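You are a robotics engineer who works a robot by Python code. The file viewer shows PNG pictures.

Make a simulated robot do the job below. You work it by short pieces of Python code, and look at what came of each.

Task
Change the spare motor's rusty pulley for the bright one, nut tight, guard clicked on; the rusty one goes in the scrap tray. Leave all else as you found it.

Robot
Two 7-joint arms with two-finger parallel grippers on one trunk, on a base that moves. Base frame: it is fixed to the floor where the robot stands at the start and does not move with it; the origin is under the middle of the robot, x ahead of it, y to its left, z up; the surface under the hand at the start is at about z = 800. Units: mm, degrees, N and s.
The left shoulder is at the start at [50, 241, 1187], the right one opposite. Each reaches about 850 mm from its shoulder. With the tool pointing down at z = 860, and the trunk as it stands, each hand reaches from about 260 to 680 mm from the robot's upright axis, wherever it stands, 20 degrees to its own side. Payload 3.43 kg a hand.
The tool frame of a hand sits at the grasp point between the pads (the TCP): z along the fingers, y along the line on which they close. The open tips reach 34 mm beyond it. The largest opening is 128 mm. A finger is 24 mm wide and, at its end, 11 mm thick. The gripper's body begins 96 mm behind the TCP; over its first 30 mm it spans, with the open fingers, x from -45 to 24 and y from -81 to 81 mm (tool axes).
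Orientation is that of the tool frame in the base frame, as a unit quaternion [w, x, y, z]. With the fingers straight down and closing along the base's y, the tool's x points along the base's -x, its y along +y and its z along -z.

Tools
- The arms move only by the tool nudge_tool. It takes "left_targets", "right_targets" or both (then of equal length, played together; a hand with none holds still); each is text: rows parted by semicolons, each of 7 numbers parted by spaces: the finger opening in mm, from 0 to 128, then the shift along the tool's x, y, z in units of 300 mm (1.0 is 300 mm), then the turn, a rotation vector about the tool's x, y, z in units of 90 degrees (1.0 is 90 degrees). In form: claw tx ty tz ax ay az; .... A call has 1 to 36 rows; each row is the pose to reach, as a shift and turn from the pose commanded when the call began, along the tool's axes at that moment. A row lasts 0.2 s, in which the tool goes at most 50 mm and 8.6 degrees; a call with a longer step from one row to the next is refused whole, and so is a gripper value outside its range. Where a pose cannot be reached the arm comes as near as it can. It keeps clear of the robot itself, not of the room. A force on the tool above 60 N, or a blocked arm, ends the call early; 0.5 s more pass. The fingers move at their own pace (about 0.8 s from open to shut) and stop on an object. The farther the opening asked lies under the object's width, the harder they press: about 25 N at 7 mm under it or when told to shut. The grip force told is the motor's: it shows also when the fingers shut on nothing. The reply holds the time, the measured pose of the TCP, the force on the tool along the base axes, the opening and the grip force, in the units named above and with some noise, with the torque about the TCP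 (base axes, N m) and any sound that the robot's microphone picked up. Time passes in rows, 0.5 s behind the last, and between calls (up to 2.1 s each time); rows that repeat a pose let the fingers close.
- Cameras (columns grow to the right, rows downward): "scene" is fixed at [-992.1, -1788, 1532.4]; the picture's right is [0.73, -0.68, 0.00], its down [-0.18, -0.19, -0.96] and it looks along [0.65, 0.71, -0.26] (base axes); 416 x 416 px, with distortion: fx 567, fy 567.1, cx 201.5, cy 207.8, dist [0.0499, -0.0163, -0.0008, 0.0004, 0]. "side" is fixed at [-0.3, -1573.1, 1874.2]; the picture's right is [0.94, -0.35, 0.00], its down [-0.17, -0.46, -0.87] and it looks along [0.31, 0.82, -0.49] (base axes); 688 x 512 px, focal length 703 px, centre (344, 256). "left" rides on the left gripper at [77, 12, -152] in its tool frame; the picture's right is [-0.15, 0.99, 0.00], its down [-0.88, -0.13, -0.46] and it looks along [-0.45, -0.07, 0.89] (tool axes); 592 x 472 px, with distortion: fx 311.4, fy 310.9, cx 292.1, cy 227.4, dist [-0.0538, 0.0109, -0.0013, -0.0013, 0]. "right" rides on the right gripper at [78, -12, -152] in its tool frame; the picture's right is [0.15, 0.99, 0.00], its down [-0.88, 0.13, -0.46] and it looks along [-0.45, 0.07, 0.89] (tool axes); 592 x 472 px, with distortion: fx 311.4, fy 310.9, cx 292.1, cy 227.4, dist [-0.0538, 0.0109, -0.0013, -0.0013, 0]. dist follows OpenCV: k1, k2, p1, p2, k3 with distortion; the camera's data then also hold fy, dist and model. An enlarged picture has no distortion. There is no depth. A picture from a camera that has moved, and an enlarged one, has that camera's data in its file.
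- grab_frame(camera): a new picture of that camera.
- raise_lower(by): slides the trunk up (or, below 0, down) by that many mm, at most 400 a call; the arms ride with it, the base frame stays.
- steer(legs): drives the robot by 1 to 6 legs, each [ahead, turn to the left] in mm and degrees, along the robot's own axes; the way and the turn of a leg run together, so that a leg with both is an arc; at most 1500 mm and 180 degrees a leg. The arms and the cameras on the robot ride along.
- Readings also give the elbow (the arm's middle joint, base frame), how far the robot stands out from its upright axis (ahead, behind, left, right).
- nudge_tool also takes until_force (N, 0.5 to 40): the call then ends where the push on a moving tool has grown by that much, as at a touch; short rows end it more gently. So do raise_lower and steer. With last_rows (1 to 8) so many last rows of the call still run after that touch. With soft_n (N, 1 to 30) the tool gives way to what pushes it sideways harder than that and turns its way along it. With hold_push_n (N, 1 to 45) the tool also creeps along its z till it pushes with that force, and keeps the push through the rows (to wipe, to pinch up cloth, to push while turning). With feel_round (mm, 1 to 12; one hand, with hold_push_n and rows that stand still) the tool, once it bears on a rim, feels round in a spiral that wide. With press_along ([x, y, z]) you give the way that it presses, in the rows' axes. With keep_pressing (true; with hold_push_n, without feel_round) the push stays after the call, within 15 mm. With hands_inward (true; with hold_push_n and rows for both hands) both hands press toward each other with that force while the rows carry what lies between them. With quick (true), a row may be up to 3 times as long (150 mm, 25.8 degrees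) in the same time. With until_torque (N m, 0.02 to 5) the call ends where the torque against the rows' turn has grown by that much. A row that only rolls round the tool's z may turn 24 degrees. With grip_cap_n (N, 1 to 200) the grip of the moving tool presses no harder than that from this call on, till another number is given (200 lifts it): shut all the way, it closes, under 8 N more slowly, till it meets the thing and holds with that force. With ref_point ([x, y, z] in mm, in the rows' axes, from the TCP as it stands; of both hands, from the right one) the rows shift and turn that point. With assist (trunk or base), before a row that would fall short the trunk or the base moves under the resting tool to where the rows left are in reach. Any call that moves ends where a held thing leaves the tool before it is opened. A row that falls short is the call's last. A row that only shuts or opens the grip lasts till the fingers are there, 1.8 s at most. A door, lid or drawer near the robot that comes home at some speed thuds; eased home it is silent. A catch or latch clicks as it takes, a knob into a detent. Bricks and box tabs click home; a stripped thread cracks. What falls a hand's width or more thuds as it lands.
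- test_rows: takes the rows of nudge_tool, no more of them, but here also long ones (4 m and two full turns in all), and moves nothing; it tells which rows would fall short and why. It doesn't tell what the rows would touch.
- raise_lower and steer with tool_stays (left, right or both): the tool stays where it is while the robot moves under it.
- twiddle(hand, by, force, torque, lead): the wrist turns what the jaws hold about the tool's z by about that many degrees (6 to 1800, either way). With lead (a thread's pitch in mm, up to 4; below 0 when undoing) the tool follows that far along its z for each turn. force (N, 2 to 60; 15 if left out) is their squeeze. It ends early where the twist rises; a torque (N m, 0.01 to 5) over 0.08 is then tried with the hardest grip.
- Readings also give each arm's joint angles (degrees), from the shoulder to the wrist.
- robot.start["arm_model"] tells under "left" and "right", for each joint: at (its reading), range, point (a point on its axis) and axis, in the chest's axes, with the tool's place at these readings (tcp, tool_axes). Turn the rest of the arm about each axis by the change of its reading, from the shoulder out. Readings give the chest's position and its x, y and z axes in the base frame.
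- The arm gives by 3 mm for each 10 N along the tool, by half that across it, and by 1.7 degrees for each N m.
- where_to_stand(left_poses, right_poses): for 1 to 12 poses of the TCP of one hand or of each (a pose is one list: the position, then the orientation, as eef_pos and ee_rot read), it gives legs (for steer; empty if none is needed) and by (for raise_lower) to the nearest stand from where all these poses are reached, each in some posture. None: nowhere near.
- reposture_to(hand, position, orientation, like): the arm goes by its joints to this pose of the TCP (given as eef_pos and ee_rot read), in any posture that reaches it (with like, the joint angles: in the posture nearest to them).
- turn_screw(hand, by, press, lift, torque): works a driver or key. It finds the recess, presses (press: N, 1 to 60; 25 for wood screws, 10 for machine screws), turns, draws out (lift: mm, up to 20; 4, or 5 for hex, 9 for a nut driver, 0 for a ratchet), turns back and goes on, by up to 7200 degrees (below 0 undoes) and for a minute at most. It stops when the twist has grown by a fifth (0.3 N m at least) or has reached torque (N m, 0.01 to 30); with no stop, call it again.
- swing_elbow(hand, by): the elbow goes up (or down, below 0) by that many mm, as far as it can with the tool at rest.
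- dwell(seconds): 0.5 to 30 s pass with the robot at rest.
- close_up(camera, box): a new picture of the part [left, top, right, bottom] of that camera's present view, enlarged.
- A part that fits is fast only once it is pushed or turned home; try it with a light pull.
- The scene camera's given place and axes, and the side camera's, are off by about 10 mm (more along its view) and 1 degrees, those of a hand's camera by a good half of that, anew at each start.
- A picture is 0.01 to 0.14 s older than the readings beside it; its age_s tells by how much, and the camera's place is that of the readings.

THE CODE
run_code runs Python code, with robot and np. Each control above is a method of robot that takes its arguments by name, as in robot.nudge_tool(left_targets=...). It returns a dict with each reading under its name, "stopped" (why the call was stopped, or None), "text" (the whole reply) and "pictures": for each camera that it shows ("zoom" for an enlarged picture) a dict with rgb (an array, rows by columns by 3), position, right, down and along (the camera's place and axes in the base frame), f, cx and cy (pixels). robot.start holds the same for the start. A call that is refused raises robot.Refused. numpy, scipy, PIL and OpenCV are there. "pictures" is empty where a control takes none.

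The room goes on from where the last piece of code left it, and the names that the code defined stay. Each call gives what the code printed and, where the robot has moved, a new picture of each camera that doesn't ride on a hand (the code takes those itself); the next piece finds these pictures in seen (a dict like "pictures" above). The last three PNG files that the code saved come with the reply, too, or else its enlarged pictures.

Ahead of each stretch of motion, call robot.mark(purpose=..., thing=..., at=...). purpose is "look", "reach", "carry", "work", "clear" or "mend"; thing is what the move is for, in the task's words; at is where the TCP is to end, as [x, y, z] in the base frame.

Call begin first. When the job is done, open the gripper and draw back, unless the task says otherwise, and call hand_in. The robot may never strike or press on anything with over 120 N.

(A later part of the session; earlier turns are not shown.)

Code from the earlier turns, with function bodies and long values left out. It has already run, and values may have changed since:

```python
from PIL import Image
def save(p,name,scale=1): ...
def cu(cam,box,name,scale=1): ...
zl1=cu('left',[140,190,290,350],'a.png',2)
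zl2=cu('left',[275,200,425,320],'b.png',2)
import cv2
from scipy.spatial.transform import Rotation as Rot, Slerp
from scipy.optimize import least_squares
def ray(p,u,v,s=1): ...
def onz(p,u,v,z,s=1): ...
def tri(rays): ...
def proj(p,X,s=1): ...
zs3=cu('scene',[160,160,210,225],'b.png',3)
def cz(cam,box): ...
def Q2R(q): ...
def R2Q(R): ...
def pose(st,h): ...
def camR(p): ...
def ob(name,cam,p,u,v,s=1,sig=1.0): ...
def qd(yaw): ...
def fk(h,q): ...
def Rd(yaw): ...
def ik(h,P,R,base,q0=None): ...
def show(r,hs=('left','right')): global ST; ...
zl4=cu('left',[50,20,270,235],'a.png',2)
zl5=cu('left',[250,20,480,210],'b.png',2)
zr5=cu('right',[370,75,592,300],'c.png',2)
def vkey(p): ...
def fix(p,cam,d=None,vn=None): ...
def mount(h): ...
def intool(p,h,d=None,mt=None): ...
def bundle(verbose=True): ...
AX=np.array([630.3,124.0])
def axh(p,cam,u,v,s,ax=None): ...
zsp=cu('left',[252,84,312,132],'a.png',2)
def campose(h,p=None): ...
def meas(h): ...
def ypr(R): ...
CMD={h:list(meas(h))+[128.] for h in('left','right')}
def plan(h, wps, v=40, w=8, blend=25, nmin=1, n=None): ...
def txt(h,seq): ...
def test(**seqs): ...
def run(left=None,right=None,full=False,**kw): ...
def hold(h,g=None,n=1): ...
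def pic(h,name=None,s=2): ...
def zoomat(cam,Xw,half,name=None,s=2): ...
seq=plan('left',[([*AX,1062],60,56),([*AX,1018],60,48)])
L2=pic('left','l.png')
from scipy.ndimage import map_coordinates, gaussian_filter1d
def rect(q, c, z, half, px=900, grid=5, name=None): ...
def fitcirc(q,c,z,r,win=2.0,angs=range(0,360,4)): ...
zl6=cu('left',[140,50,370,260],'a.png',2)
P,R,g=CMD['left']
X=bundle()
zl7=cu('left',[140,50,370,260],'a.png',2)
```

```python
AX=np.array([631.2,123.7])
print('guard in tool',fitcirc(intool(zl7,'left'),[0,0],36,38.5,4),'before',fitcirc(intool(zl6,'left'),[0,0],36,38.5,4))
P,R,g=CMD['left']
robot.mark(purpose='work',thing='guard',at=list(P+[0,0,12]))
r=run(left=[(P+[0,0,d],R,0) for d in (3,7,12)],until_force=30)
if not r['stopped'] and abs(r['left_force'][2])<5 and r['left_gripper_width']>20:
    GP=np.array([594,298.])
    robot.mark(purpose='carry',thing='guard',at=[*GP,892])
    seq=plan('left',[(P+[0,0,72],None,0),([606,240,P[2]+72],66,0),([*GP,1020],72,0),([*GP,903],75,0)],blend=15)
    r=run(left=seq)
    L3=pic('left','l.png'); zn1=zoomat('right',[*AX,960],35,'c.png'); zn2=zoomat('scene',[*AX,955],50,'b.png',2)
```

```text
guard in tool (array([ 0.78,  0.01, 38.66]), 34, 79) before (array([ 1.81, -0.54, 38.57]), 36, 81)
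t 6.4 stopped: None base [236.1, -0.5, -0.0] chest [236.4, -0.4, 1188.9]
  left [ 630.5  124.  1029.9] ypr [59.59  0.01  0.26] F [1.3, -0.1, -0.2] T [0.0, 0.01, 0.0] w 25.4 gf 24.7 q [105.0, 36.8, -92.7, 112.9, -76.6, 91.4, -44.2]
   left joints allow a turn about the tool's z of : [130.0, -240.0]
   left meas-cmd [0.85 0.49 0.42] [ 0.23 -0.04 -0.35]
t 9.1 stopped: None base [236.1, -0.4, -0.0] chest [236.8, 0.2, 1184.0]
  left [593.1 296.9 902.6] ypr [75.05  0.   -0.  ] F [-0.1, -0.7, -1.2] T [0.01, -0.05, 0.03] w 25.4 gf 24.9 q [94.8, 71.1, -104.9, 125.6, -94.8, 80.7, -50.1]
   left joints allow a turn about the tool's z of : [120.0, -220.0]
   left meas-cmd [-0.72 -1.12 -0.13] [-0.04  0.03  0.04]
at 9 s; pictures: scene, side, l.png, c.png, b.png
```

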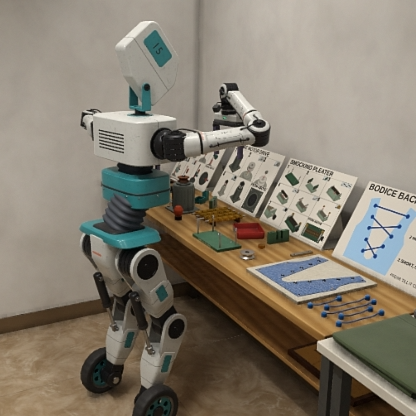

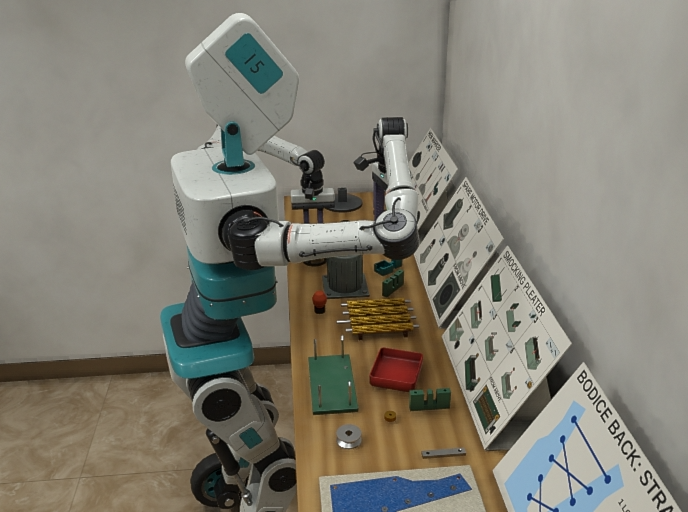

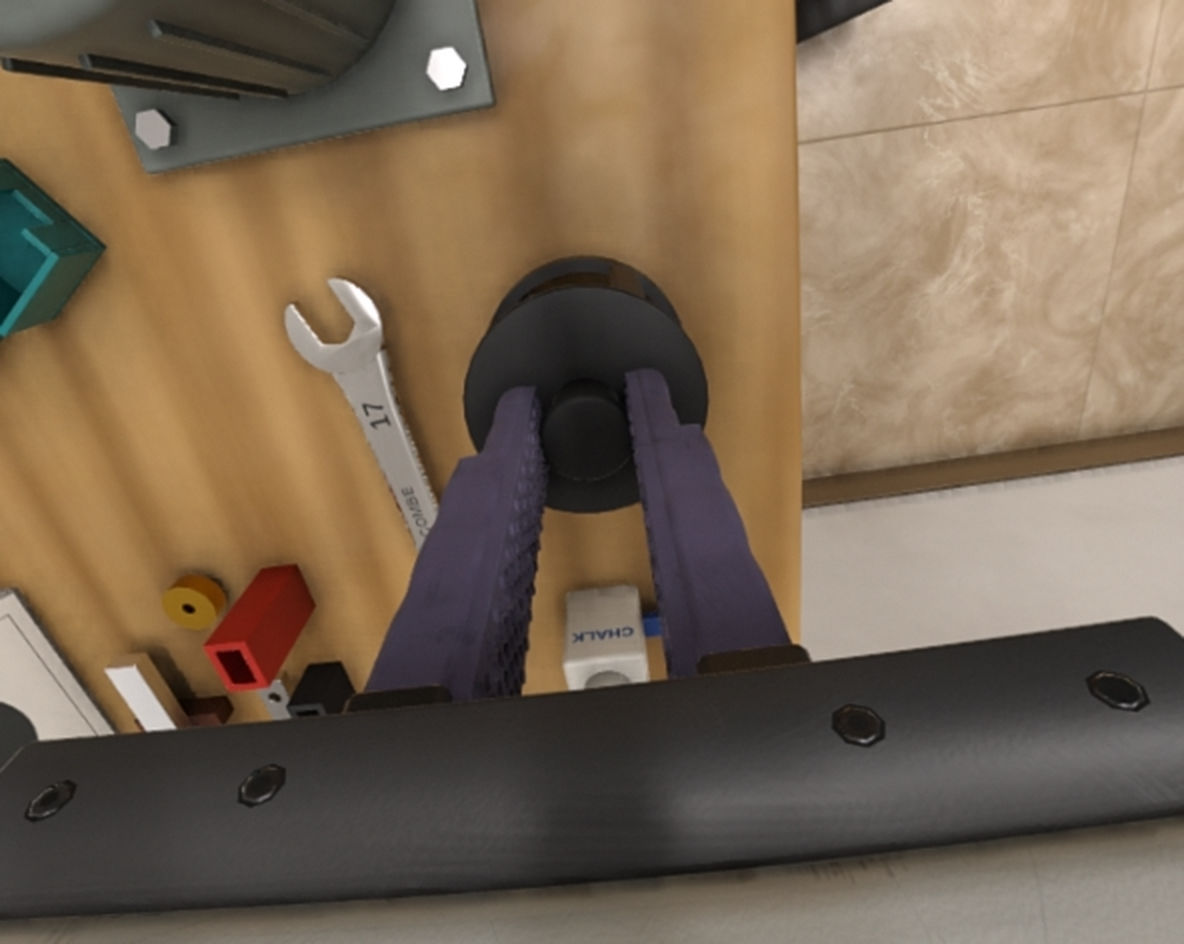

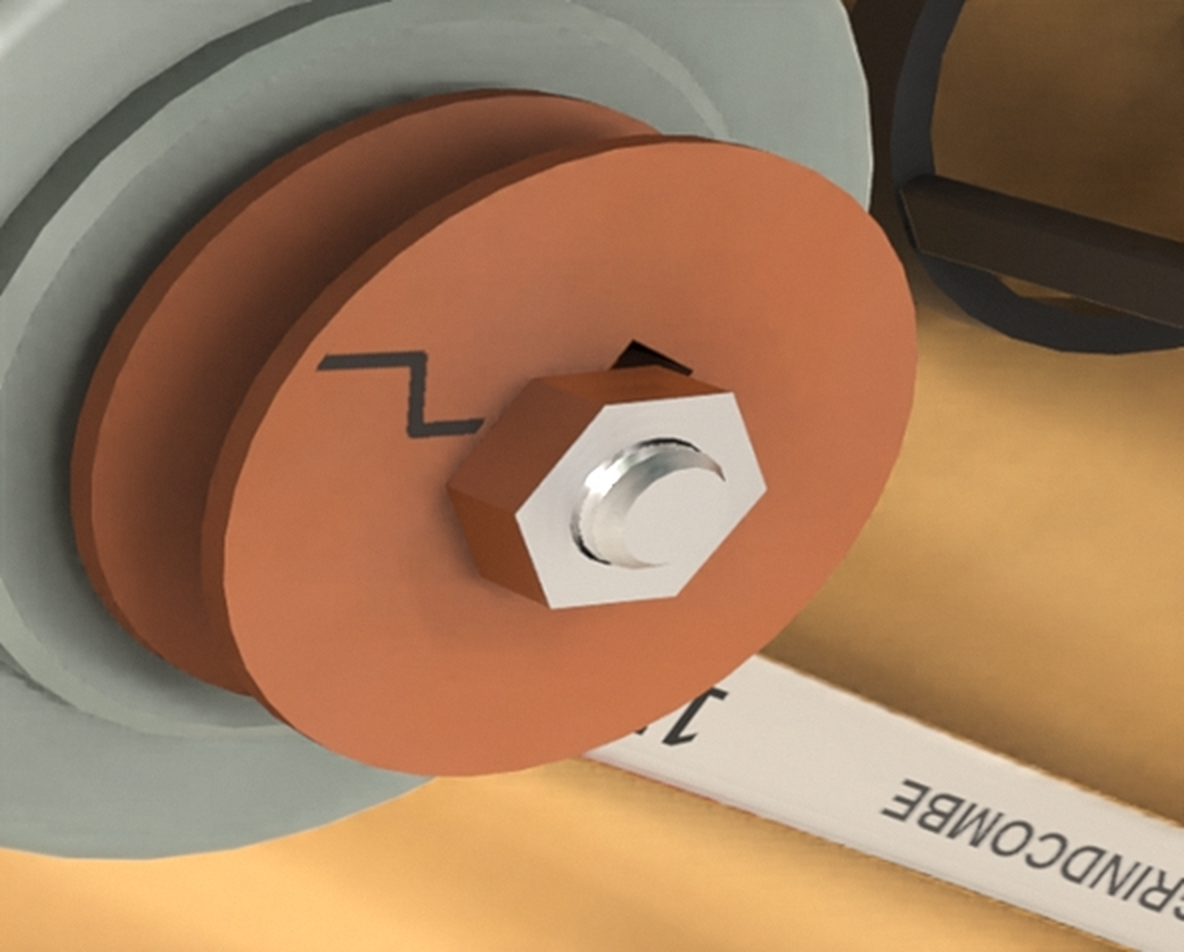

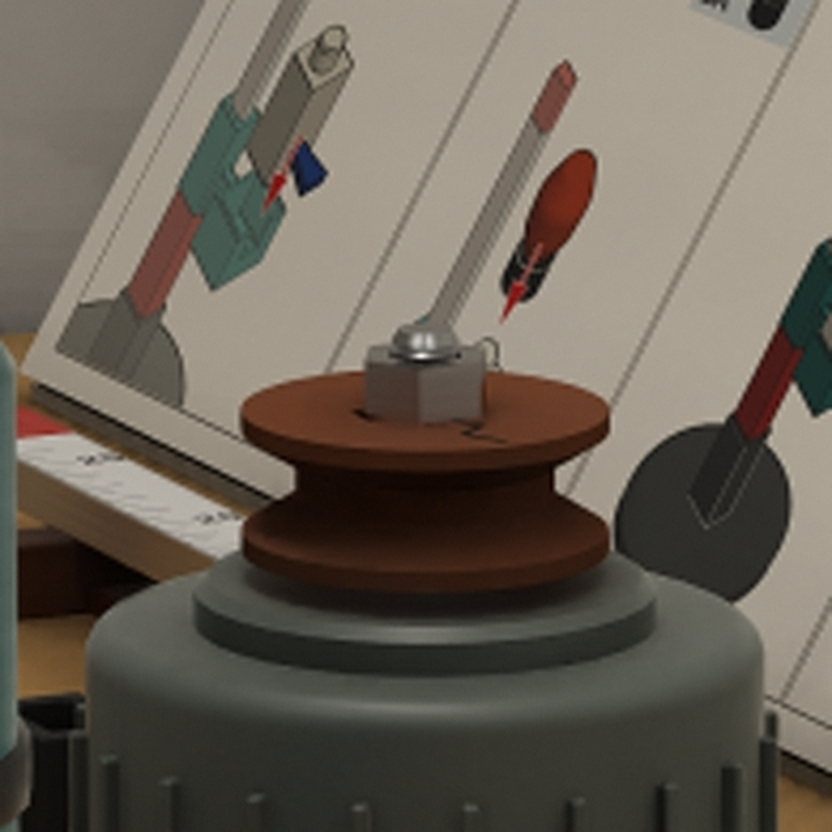

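```python
zl8=cu('left',[50,10,260,320],'a.png',2); zl9=cu('left',[125,130,225,230],'b.png',2)
P,R,g=CMD['left']
r=run(left=[(P-[0,0,d],R,0) for d in (4,7,9,10.5,12,13.5,15)],until_force=4)
q=fix(zn1,'right')
NUTPX=[(606,406),(733,392),(767,488),(677,596),(551,608),(515,514)]
def hexfit(q,px,z,s=2):
    Pn=np.array([onz(q,u,v,z,s)[:2] for u,v in px]); c=Pn.mean(0); d=Pn-c
    a=np.degrees(np.angle(np.mean(np.exp(6j*np.arctan2(d[:,1],d[:,0])))))/6
    return c,a%60,np.linalg.norm(d,axis=1)
print('nut',hexfit(q,NUTPX,966.5)); print('pulley',fitcirc(q,AX,958.5,27,1.5))
k=np.array([onz(q,u,v,958.5,2)[:2] for u,v in[(634,339),(693,371),(611,366)]]); c=hexfit(q,NUTPX,966.5)[0]; print(k-c, np.degrees(np.arctan2(*(k[:2].mean(0)-c)[::-1])),np.linalg.norm(k[0]-k[1]))
print(meas('right'),CMD['right'][0])
```

```text
t 10.9 stopped: stopped in row 7 (left hand): the force on the tool changed by as much as was asked; the commanded pose now lies on the row's line, as far along as the tool got base [236.1, -0.4, -0.0] chest [236.8, 0.1, 1184.0]
  left [594.7 299.1 892.7] ypr [75.05  0.   -0.  ] F [-0.7, 0.5, 0.8] T [-0.01, -0.02, -0.02] w 25.4 gf 25.1 q [93.4, 71.1, -105.3, 125.1, -96.1, 79.5, -50.4]
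   left joints allow a turn about the tool's z of : [120.0, -220.0]
   stopped in row 7 (left hand) : the force on the tool changed by as much as was asked; the commanded pose now lies on the row's line, as far along as the tool got
   left meas-cmd [0.79 0.81 4.61] [-0.03 -0.01  0.01]
nut (array([631.11, 123.7 ]), np.float64(45.014135095858364), array([9.76, 9.82, 9.8 , 9.93, 9.83, 9.88]))
pulley (array([631.09, 123.45,  26.92]), 83, 90)
[[-11.17  -0.46]
 [ -9.44   5.69]
 [ -8.81  -1.15]] 165.75469618086026 6.387911919497297
(array([ 657.83, -133.07, 1118.13]), Rotation.from_matrix(array([[-1.,  0., -0.],
                            [ 0.,  1.,  0.],
                            [ 0.,  0., -1.]]))) [ 657.43 -132.75 1117.94]
at 11 s; pictures: scene, side, a.png, b.png
```

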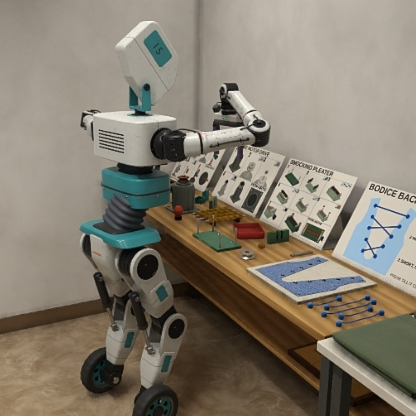

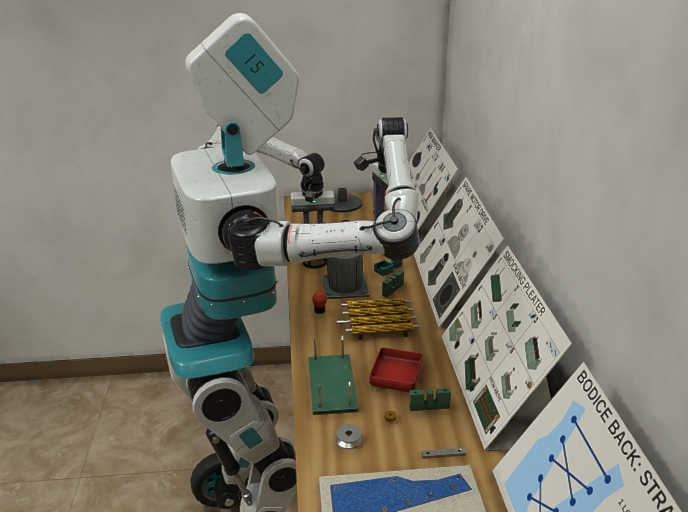

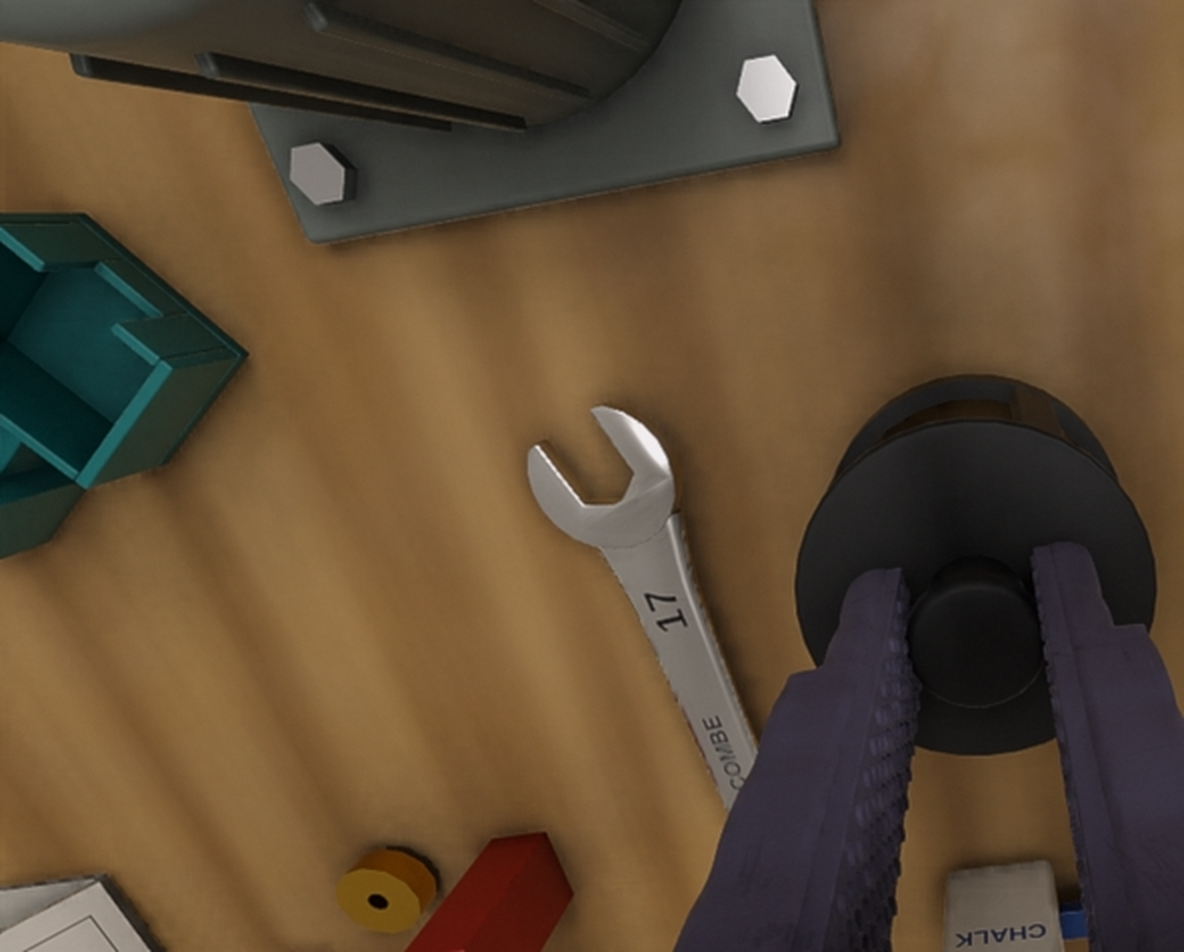

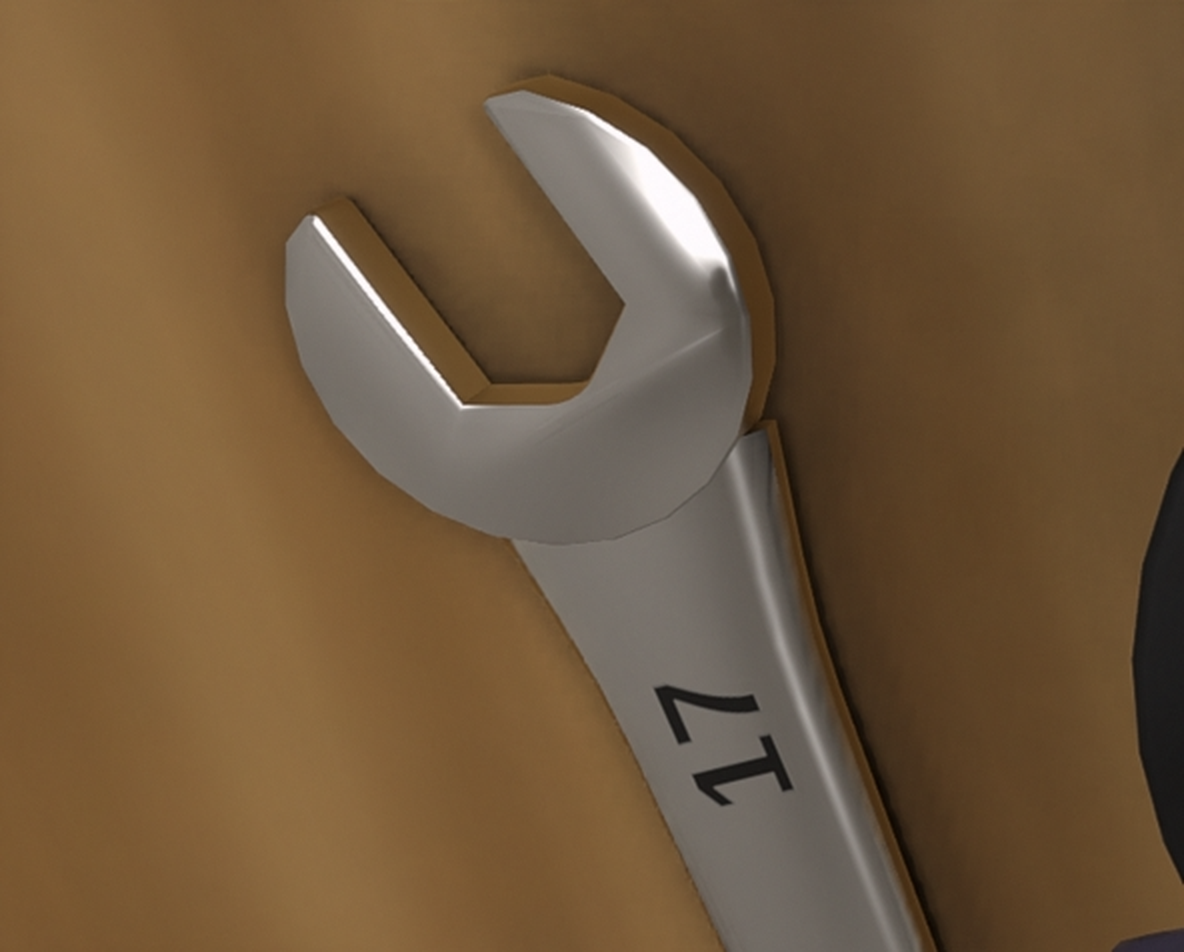

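```python
GUARD_DOWN=[np.array([594,298,892.6]),Rd(75)]
CMD['left'][0]=np.array([594.1,298.1,892.4]); CMD['left'][1]=Rd(75)
ob('boltNL','left',zl8,766,89,2);ob('boltFL','left',zl8,317,174,2);ob('brass1','left',zl8,378,902,2)
for n,a,b,c in [('jA',(484,105),(170,422),(96,423)),('jB',(625,303),(425,354),(179,408)),('jD',(462,405),(497,615),(198,473)),('jE',(314,213),(243,686),(116,488)),('s7',(655,685),(893,538),(326,456))]:
    ob(n,'left',zl9,*a,2,2);ob(n,'left',zsp,*b,2,2);ob(n,'left',zl2,*c,2,1.5)
X=bundle()
for n in('jA','jB','jD','jE','s7','ring','knob','boltNL','boltFR','bright'): print(n,X[n])
print((X['boltNL']+X['boltFR']+X['boltFL']+X['boltNR'])/4)
zt=(X['jB'][2]+X['jD'][2])/2
q=fix(zl9,'left'); A,B,C,D,E_=[onz(q,u,v,zt,2)[:2] for u,v in[(484,105),(625,303),(572,400),(462,404),(316,212)]]
jd=(B-A)/np.linalg.norm(B-A)+(D-E_)/np.linalg.norm(D-E_); jd/=np.linalg.norm(jd); print('jaw dir',np.degrees(np.arctan2(jd[1],jd[0])),'gap',np.cross(jd,B-D),np.cross(jd,A-E_),'len',np.linalg.norm(A-B),'apex',(C-(B+D)/2)@jd)
print('jaw bottom',axh(zl9,'left',491,383,2,D),zt)
f5=fix(zl5,'left'); zh=X['s7'][2]-1.5
H=[(onz(f5,u,v1,zh,2)[:2],onz(f5,u,v2,zh,2)[:2]) for u,v1,v2 in[(330,424,491),(680,434,495)]]
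print(H,[np.linalg.norm(a-b) for a,b in H]); hc=[(a+b)/2 for a,b in H]; print(hc,np.degrees(np.arctan2(*(hc[1]-hc[0])[::-1])))
JC=(B+D)/2-jd*5.0; print('JC',JC,np.degrees(np.arctan2(*(X['ring'][:2]-JC)[::-1])),np.linalg.norm(X['ring'][:2]-JC))
print('ring bottom',axh(zs3,'scene',22,655,3,X['ring'][:2]),axh(zs3,'scene',22,622,3,X['ring'][:2]))
rect(f5,[695,340],zh,110,1100,10,'a.png');
```

```text
cost 32.0302323413534 313 [11.83 33.69 65.42]
('knob', 'scene', array([-0.08, -0.74]))
('chalk', 'scene', array([0.73, 0.57]))
('rl3', 'right', array([ 0.37, -1.22]))
('rl2', 'right', array([ 0.32, -0.72]))
('rl1', 'right', array([ 0.05, -0.88]))
('pc2', 'scene', array([-0.87,  0.56]))
('teal', 'left', array([-0.21,  0.67]))
('brass1', 'left', array([0.66, 0.18]))
('right(-1, 1)', 'scene', array([-0.7 , -0.56]))
side [ 4.11  3.38  9.87  1.08 -0.24  0.34]
scene [-7.27  5.37 -5.21 -0.61 -0.26 -0.77]
left [ 0.12 -1.54  6.03  0.35 -0.37  0.38]
right [ 4.55 -5.06 11.87  0.43  0.45 -0.48]
[[ 0.11  0.04  0.12 -0.   -0.01  0.03]
 [-0.05 -0.05  0.36  0.01 -0.01 -0.03]
 [-0.08 -0.2   0.14 -0.01 -0.02  0.05]
 [-0.08  0.28 -0.7  -0.    0.02 -0.03]
 [ 0.52  0.11 -0.34 -0.01  0.03 -0.02]
 [ 0.16 -0.09  0.16  0.01  0.01 -0.01]]
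jA [672.57 229.32 807.67]
jB [670.97 247.68 808.29]
jD [688.53 249.49 808.02]
jE [690.48 230.9  807.36]
s7 [687.77 277.75 808.28]
ring [709.91 426.26 812.8 ]
knob [ 630.58  123.73 1002.64]
boltNL [594.71 187.25 813.98]
boltFR [668.01  60.48 814.07]
bright [ 411.51 -486.38  821.19]
[631.42 123.96 814.14]
jaw dir 94.6504600132734 gap 17.60865803321805 17.763972487185278 len 18.468830129642253 apex 4.351841383698311
jaw bottom (np.float64(801.6), 0.1) 808.1549554968599
[(array([678.76, 301.42]), array([696.27, 299.2 ])), (array([696.65, 397.5 ]), array([712.91, 397.15]))] [np.float64(17.646681511944333), np.float64(16.264218436098293)]
[array([687.51, 300.31]), array([704.78, 397.33])] 79.90942013658892
JC [680.06 243.56] 80.7230259785481 185.1146211980688
ring bottom (np.float64(803.7), 14.0) (np.float64(812.7), 13.9)
at 11 s; pictures: a.png
```

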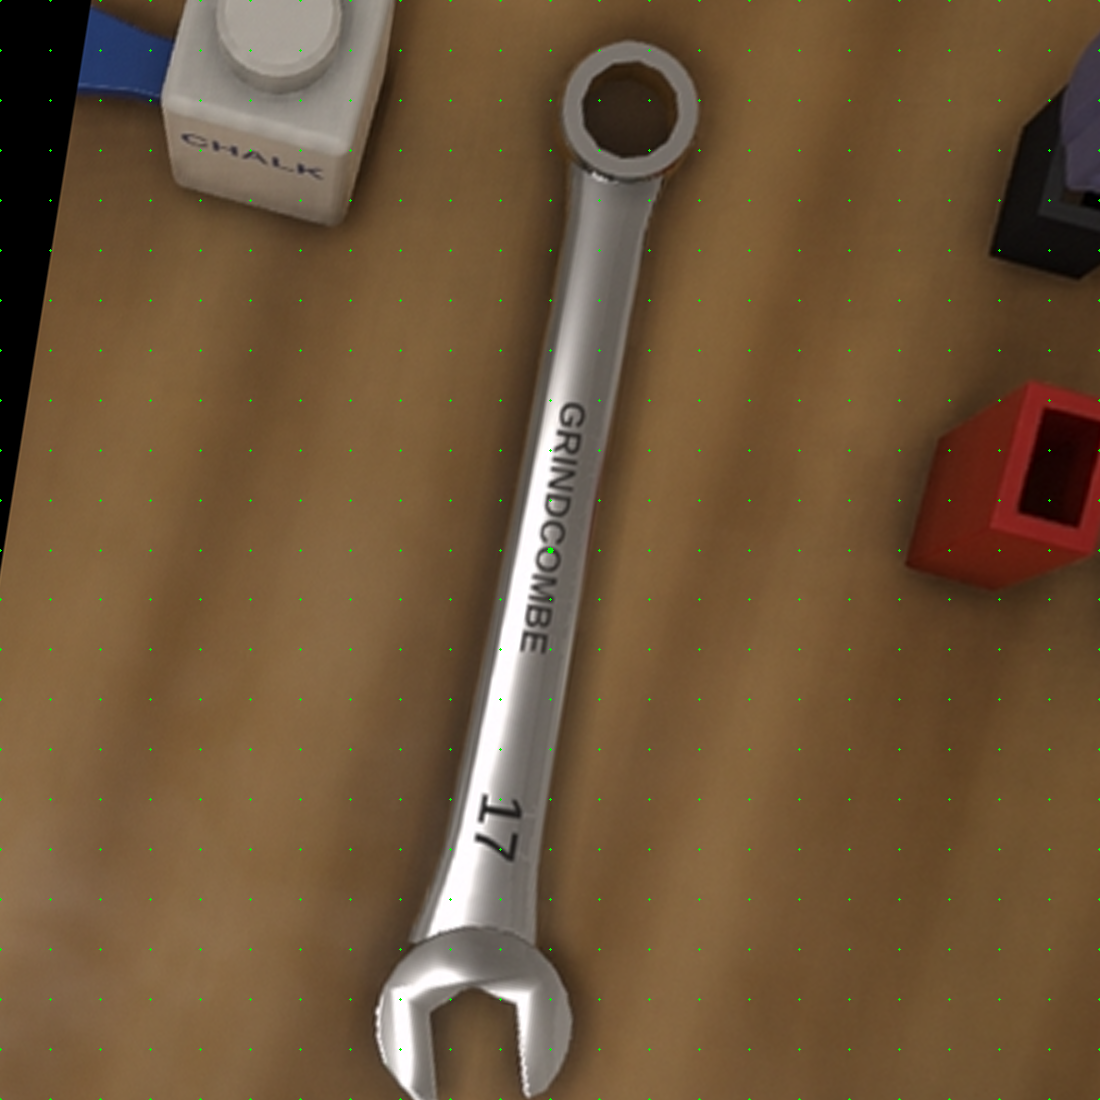

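```python
def u2(a): return np.array([np.cos(np.radians(a)),np.sin(np.radians(a))])
SP=np.array([699.1,362.0]); SPY=80.4
P,R,g=CMD['left']
robot.mark(purpose='clear',thing='guard',at=list(P+[0,0,40]))
r=run(left=hold('left',46))
robot.mark(purpose='reach',thing='spanner for the nut',at=[*SP,836])
seq=plan('left',[(P+[0,0,42],None,46),([690,355,925],SPY,40),([*SP,885],SPY,38),([*SP,841],SPY,36)],blend=15)
r=run(left=seq)
L4=pic('left','l.png'); zl10=cu('left',[230,0,370,260],'a.png',2); zr6=zoomat('right',[*SP,815],50,'b.png')
```

```text
t 11.7 stopped: None base [236.1, -0.5, -0.0] chest [236.8, 0.1, 1184.0]
  left [594.6 299.  892.6] ypr [74.89  0.   -0.  ] F [-0.5, 0.3, -0.7] T [0.01, 0.0, -0.03] w 45.5 gf 0.0 q [93.4, 71.1, -105.4, 125.1, -96.1, 79.5, -50.3]
   left_mean force : [0.15, -0.34, 0.47]
   right_mean force : [-0.11, -0.09, 0.05]
   left joints allow a turn about the tool's z of : [120.0, -220.0]
   left meas-cmd [0.61 0.64 0.17] [-0.02  0.   -0.08]
t 13.5 stopped: None base [236.1, -0.5, -0.0] chest [236.8, 0.2, 1184.4]
  left [699.2 361.  843. ] ypr [80.43  0.09 -0.07] F [0.5, 0.4, -0.2] T [0.03, 0.01, 0.01] w 35.6 gf 0.0 q [87.2, 61.9, -105.4, 95.0, -92.8, 72.4, -65.7]
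   left joints allow a turn about the tool's z of : [100.0, -230.0]
   left meas-cmd [ 0.44 -0.67  2.35] [-0.11  0.1  -0.01]
at 13 s; pictures: scene, side, l.png, a.png, b.png
```

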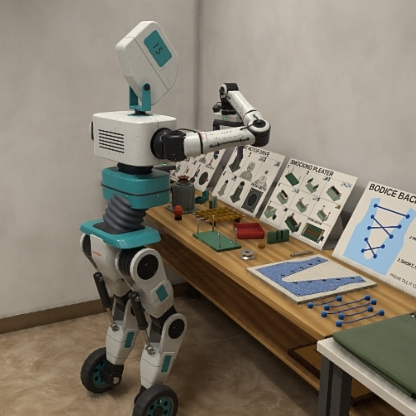

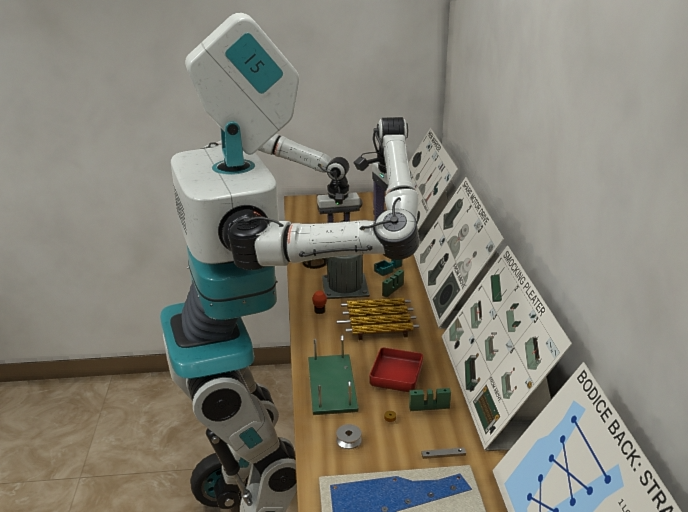

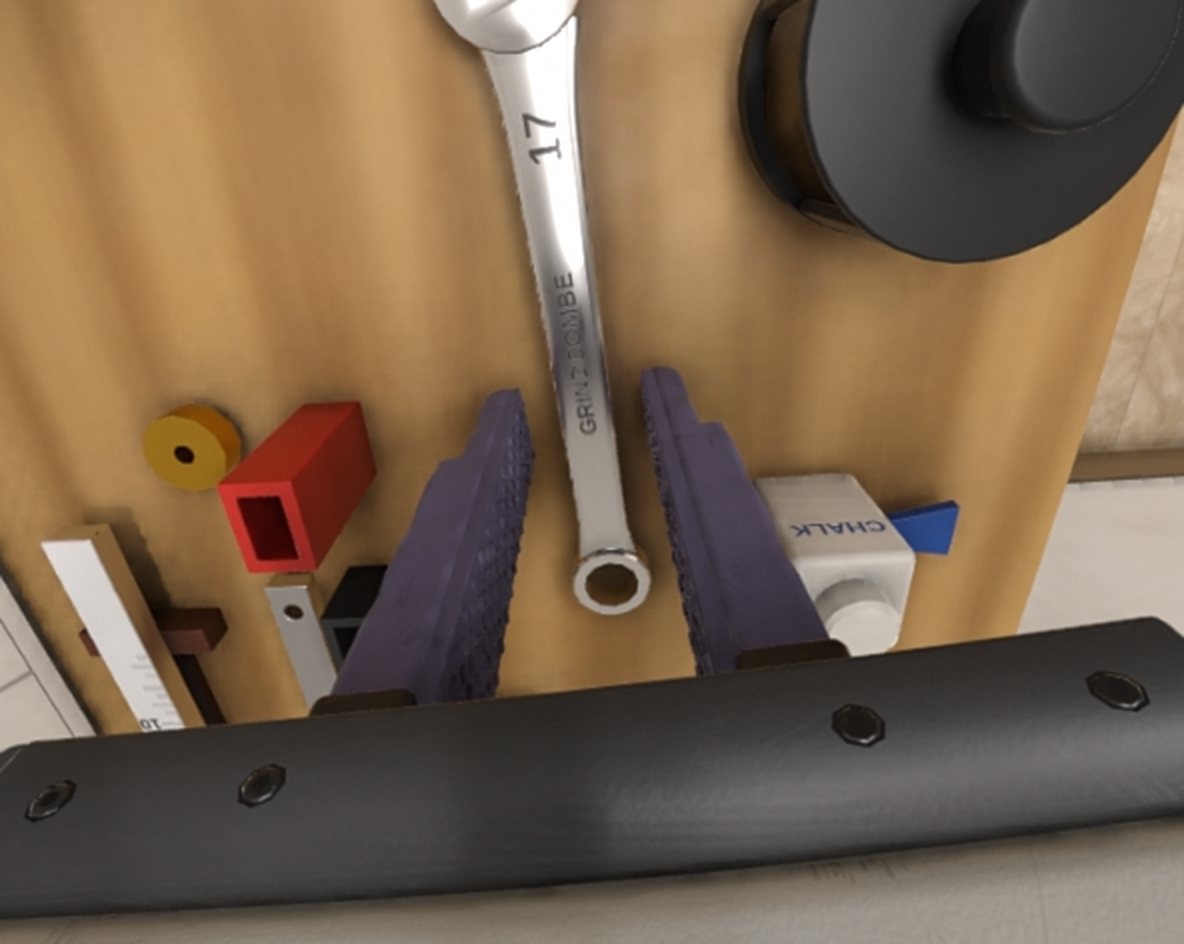

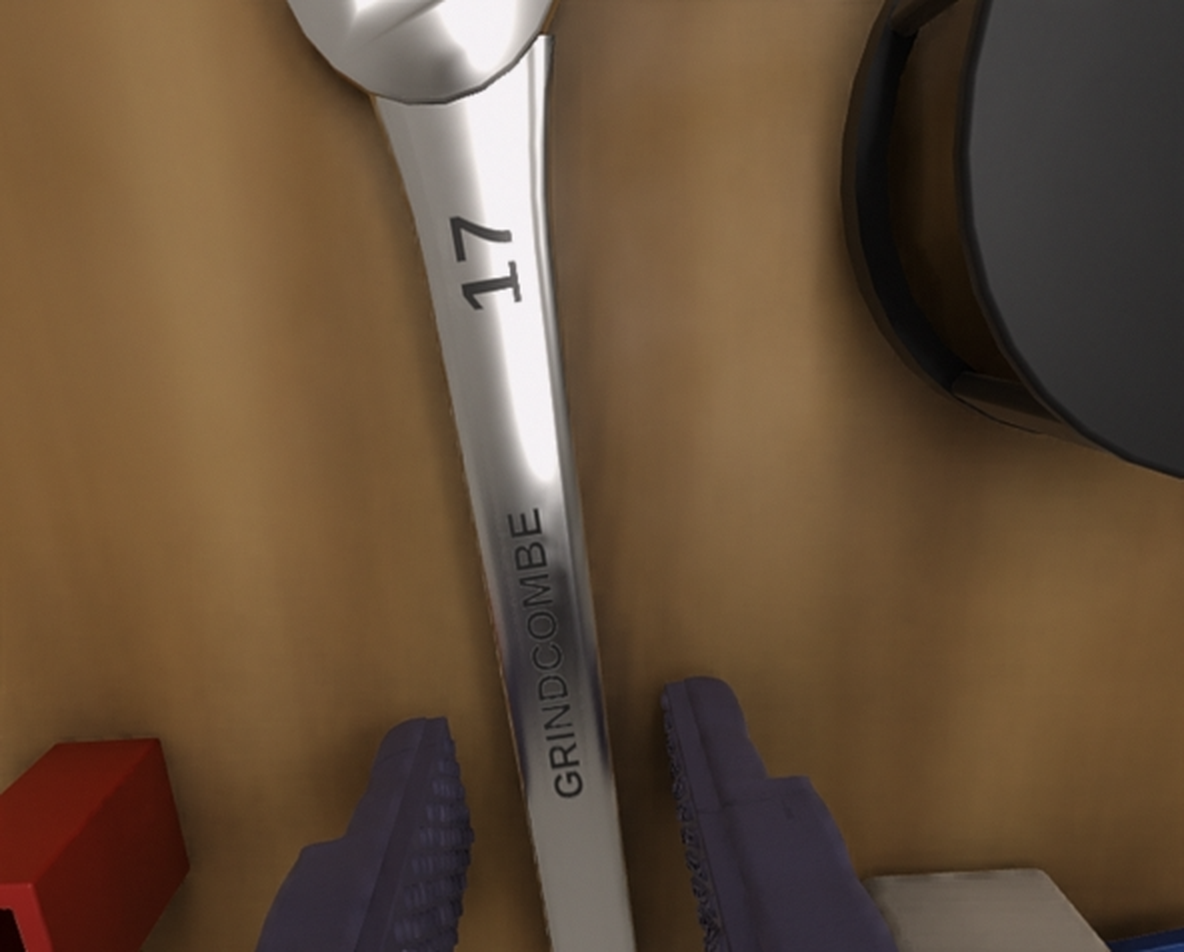

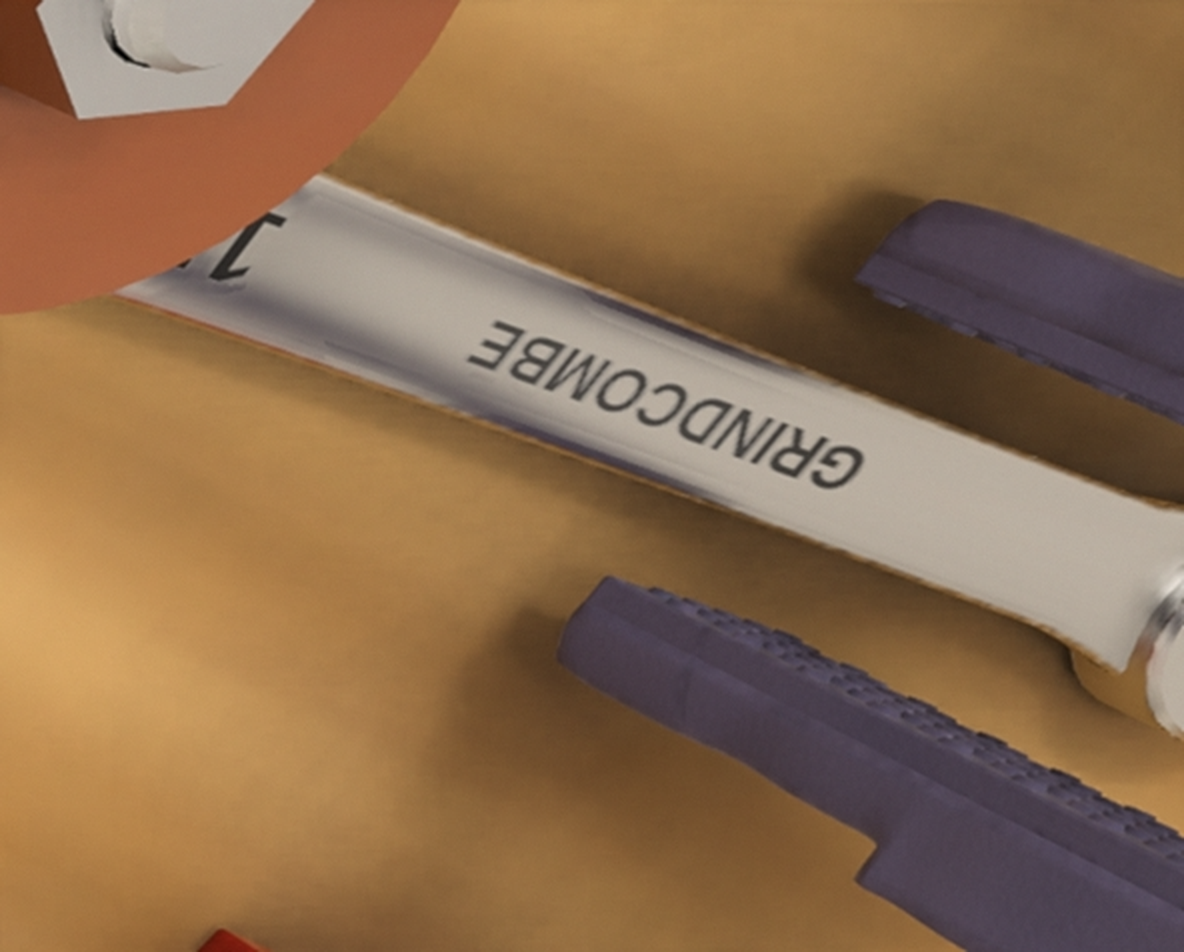

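```python
def sync(h,a=1.0):
    P,R=meas(h); P0,R0_,g=CMD[h]; CMD[h]=[P0+a*(P-P0),Rot.from_rotvec(a*(R*R0_.inv()).as_rotvec())*R0_,g]
sync('left',0.8)
r=run(left=[(np.array([*SP,z]),Rd(SPY),g) for z,g in((839.5,32),(837.5,29),(836.2,26))],until_force=3)
if r['stopped']: CMD['left'][0]=CMD['left'][0]; dz=0.6
else: dz=0
P,R,g=CMD['left']
r=run(left=[(P+[0,0,dz],R,0)])
SPAN_DOWN=[np.array(CMD['left'][0]),CMD['left'][1],meas('left')]
zl11=cu('left',[230,0,370,260],'a.png',2); zr7=zoomat('right',[*SP,815],50,'b.png')
```

```text
t 14.5 stopped: None base [236.1, -0.5, -0.0] chest [236.8, 0.1, 1184.4]
  left [698.2 362.6 833.4] ypr [80.43 -0.01  0.16] F [-0.6, 1.0, -0.3] T [-0.01, -0.01, -0.02] w 25.8 gf 0.1 q [86.3, 61.8, -105.7, 94.7, -93.8, 71.2, -65.6]
   left joints allow a turn about the tool's z of : [100.0, -230.0]
   left meas-cmd [-0.27  0.74 -2.14] [ 0.17 -0.12  0.01]
t 15.3 stopped: None base [236.1, -0.5, -0.0] chest [236.8, 0.1, 1184.4]
  left [698.3 362.6 833.4] ypr [80.18 -0.19  0.31] F [-0.8, 0.3, 0.0] T [-0.04, 0.02, -0.02] w 16.7 gf 24.5 q [86.3, 61.8, -105.7, 94.7, -93.7, 71.2, -65.6]
   left_mean force : [0.03, -0.03, 0.0]
   right_mean force : [-0.39, 0.23, 0.16]
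   left joints allow a turn about the tool's z of : [100.0, -230.0]
   left meas-cmd [-0.21  0.7  -2.18] [ 0.25 -0.2  -0.15]
at 15 s; pictures: scene, side, a.png, b.png
```

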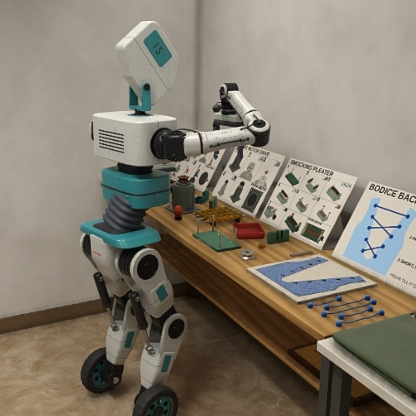

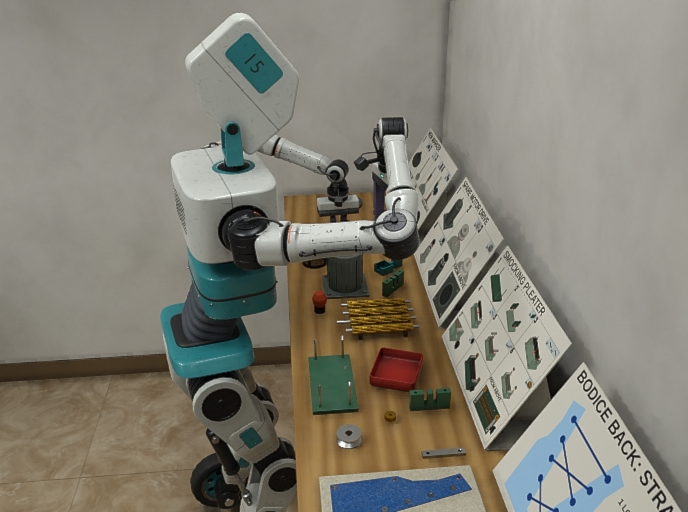

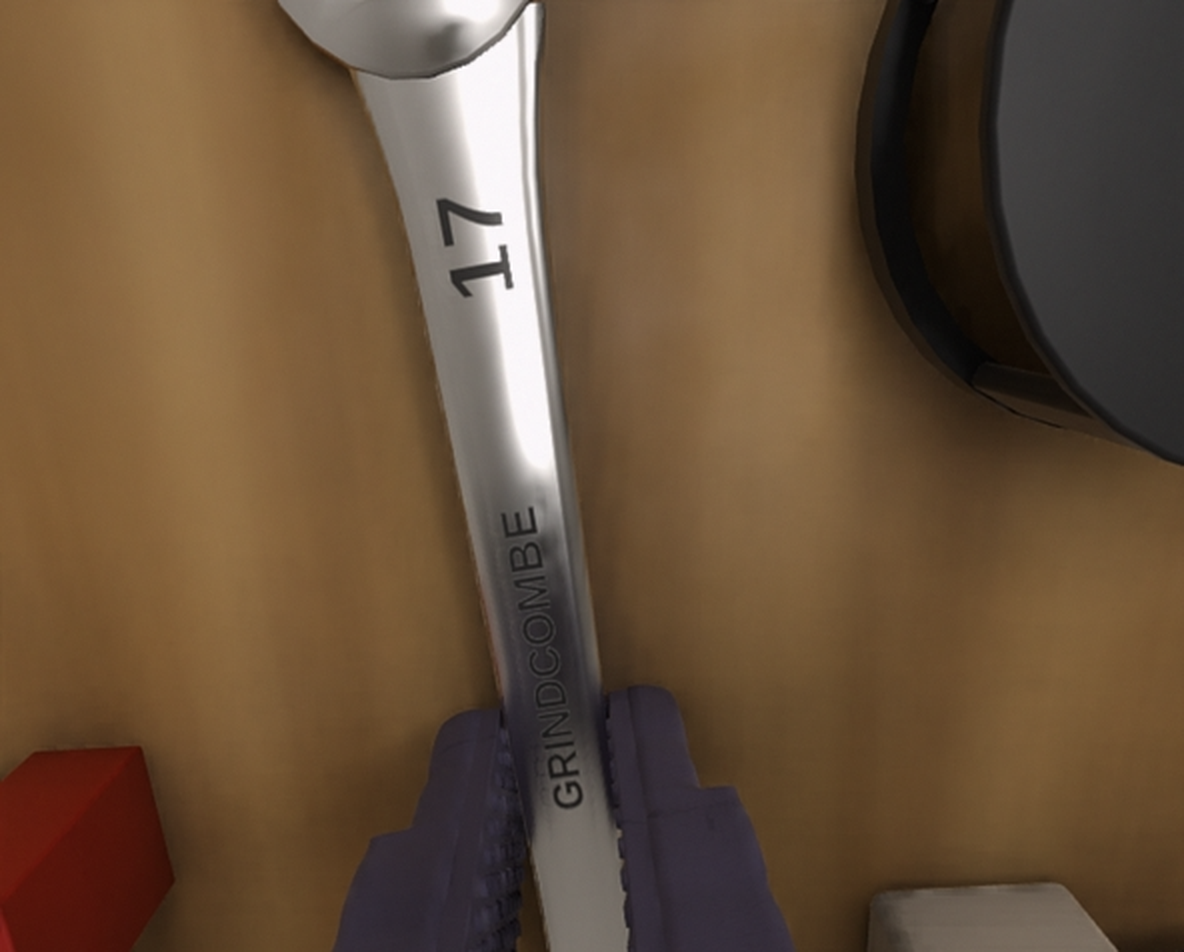

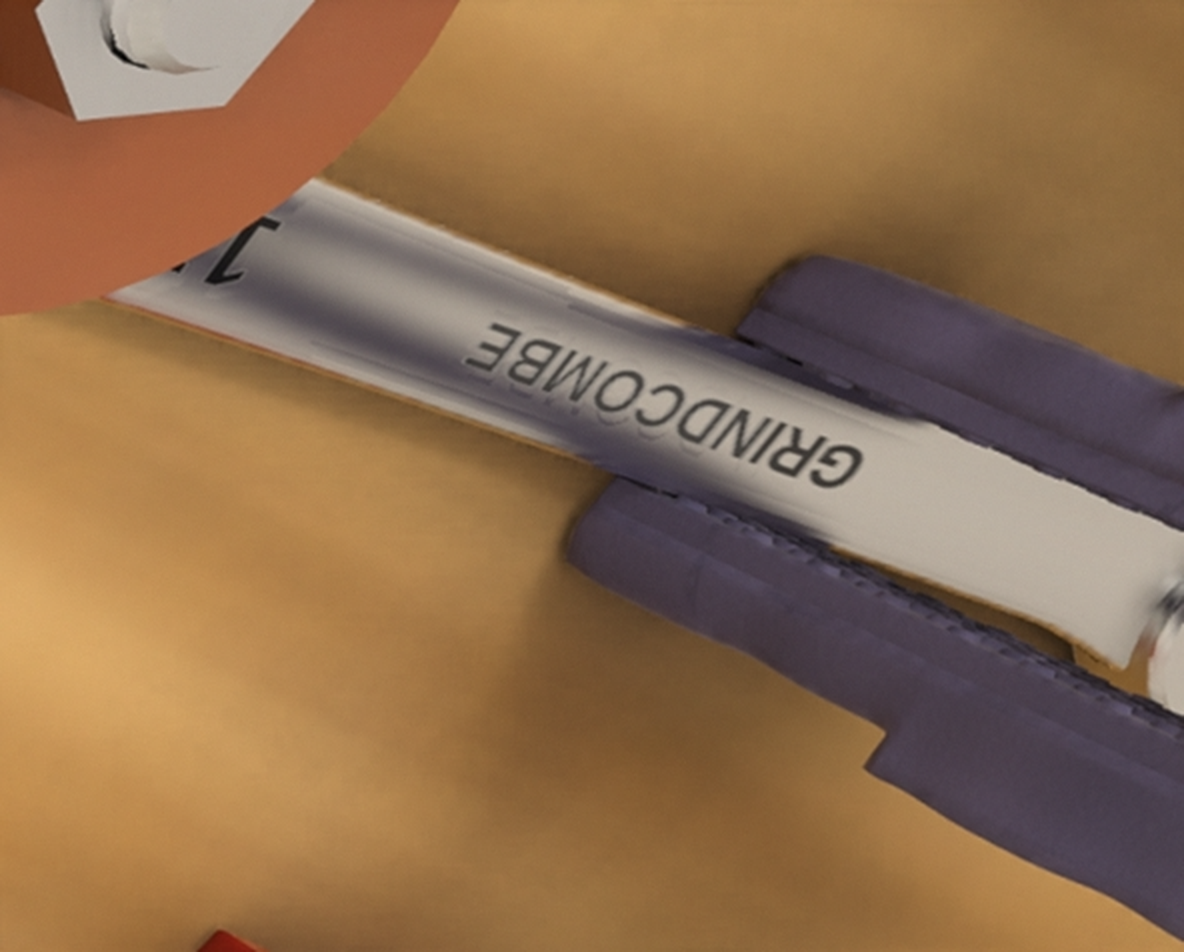

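```python
sync('left',0.85); SPAN_DOWN=[np.array(CMD['left'][0]),CMD['left'][1]]; print(SPAN_DOWN[0],ypr(SPAN_DOWN[1]))
qt=intool(zl11,'left'); s7=onz(qt,436,199,26.8,2); print('s7 in tool',s7, 'expected',Rd(SPY).inv().apply(X['s7']-[*SP,835.3]))
JT=np.array([120.3,-0.8,31.0])   # jaw centre in the tool frame
def span_pose(jc,yaw,z): 
    R=Rd(yaw); P=np.array([*jc,0])-R.apply(JT); P[2]=z; return P,R
Pp,Rp=span_pose(AX+28*u2(105),90,998)
robot.mark(purpose='carry',thing='spanner to the nut',at=list(Pp))
P,R,g=CMD['left']
seq=plan('left',[(P+[0,0,70],None,0),([665,325,985],86,0),(Pp+[*(22*u2(105)),8],90,0),(Pp,90,0)],v=35,blend=20)
r=run(left=seq)
zl12=cu('left',[230,0,370,260],'a.png',2); zn3=zoomat('right',[*(AX+12*u2(105)),963],40,'b.png'); zn4=zoomat('scene',[*(AX+25*u2(105)),962],50,'c.png',3)
```

```text
[698.92 362.6  834.35] [80.28 -0.23 -0.14]
s7 in tool [87.36 -4.34 26.8 ] expected [84.96 -2.88 27.02]
t 17.5 stopped: None base [234.5, 2.2, -0.1] chest [237.0, 0.1, 1184.1]
  left [622.  270.9 997.4] ypr [89.84  0.16  0.  ] F [1.0, -0.2, -1.3] T [0.04, 0.02, -0.01] w 16.6 gf 24.8 q [103.6, 63.7, -96.1, 119.9, -81.6, 92.3, -33.8]
   left joints allow a turn about the tool's z of : [130.0, -200.0]
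   left meas-cmd [-0.38  0.27 -0.42] [-0.01  0.1  -0.13]
at 18 s; pictures: scene, side, a.png, b.png, c.png
```

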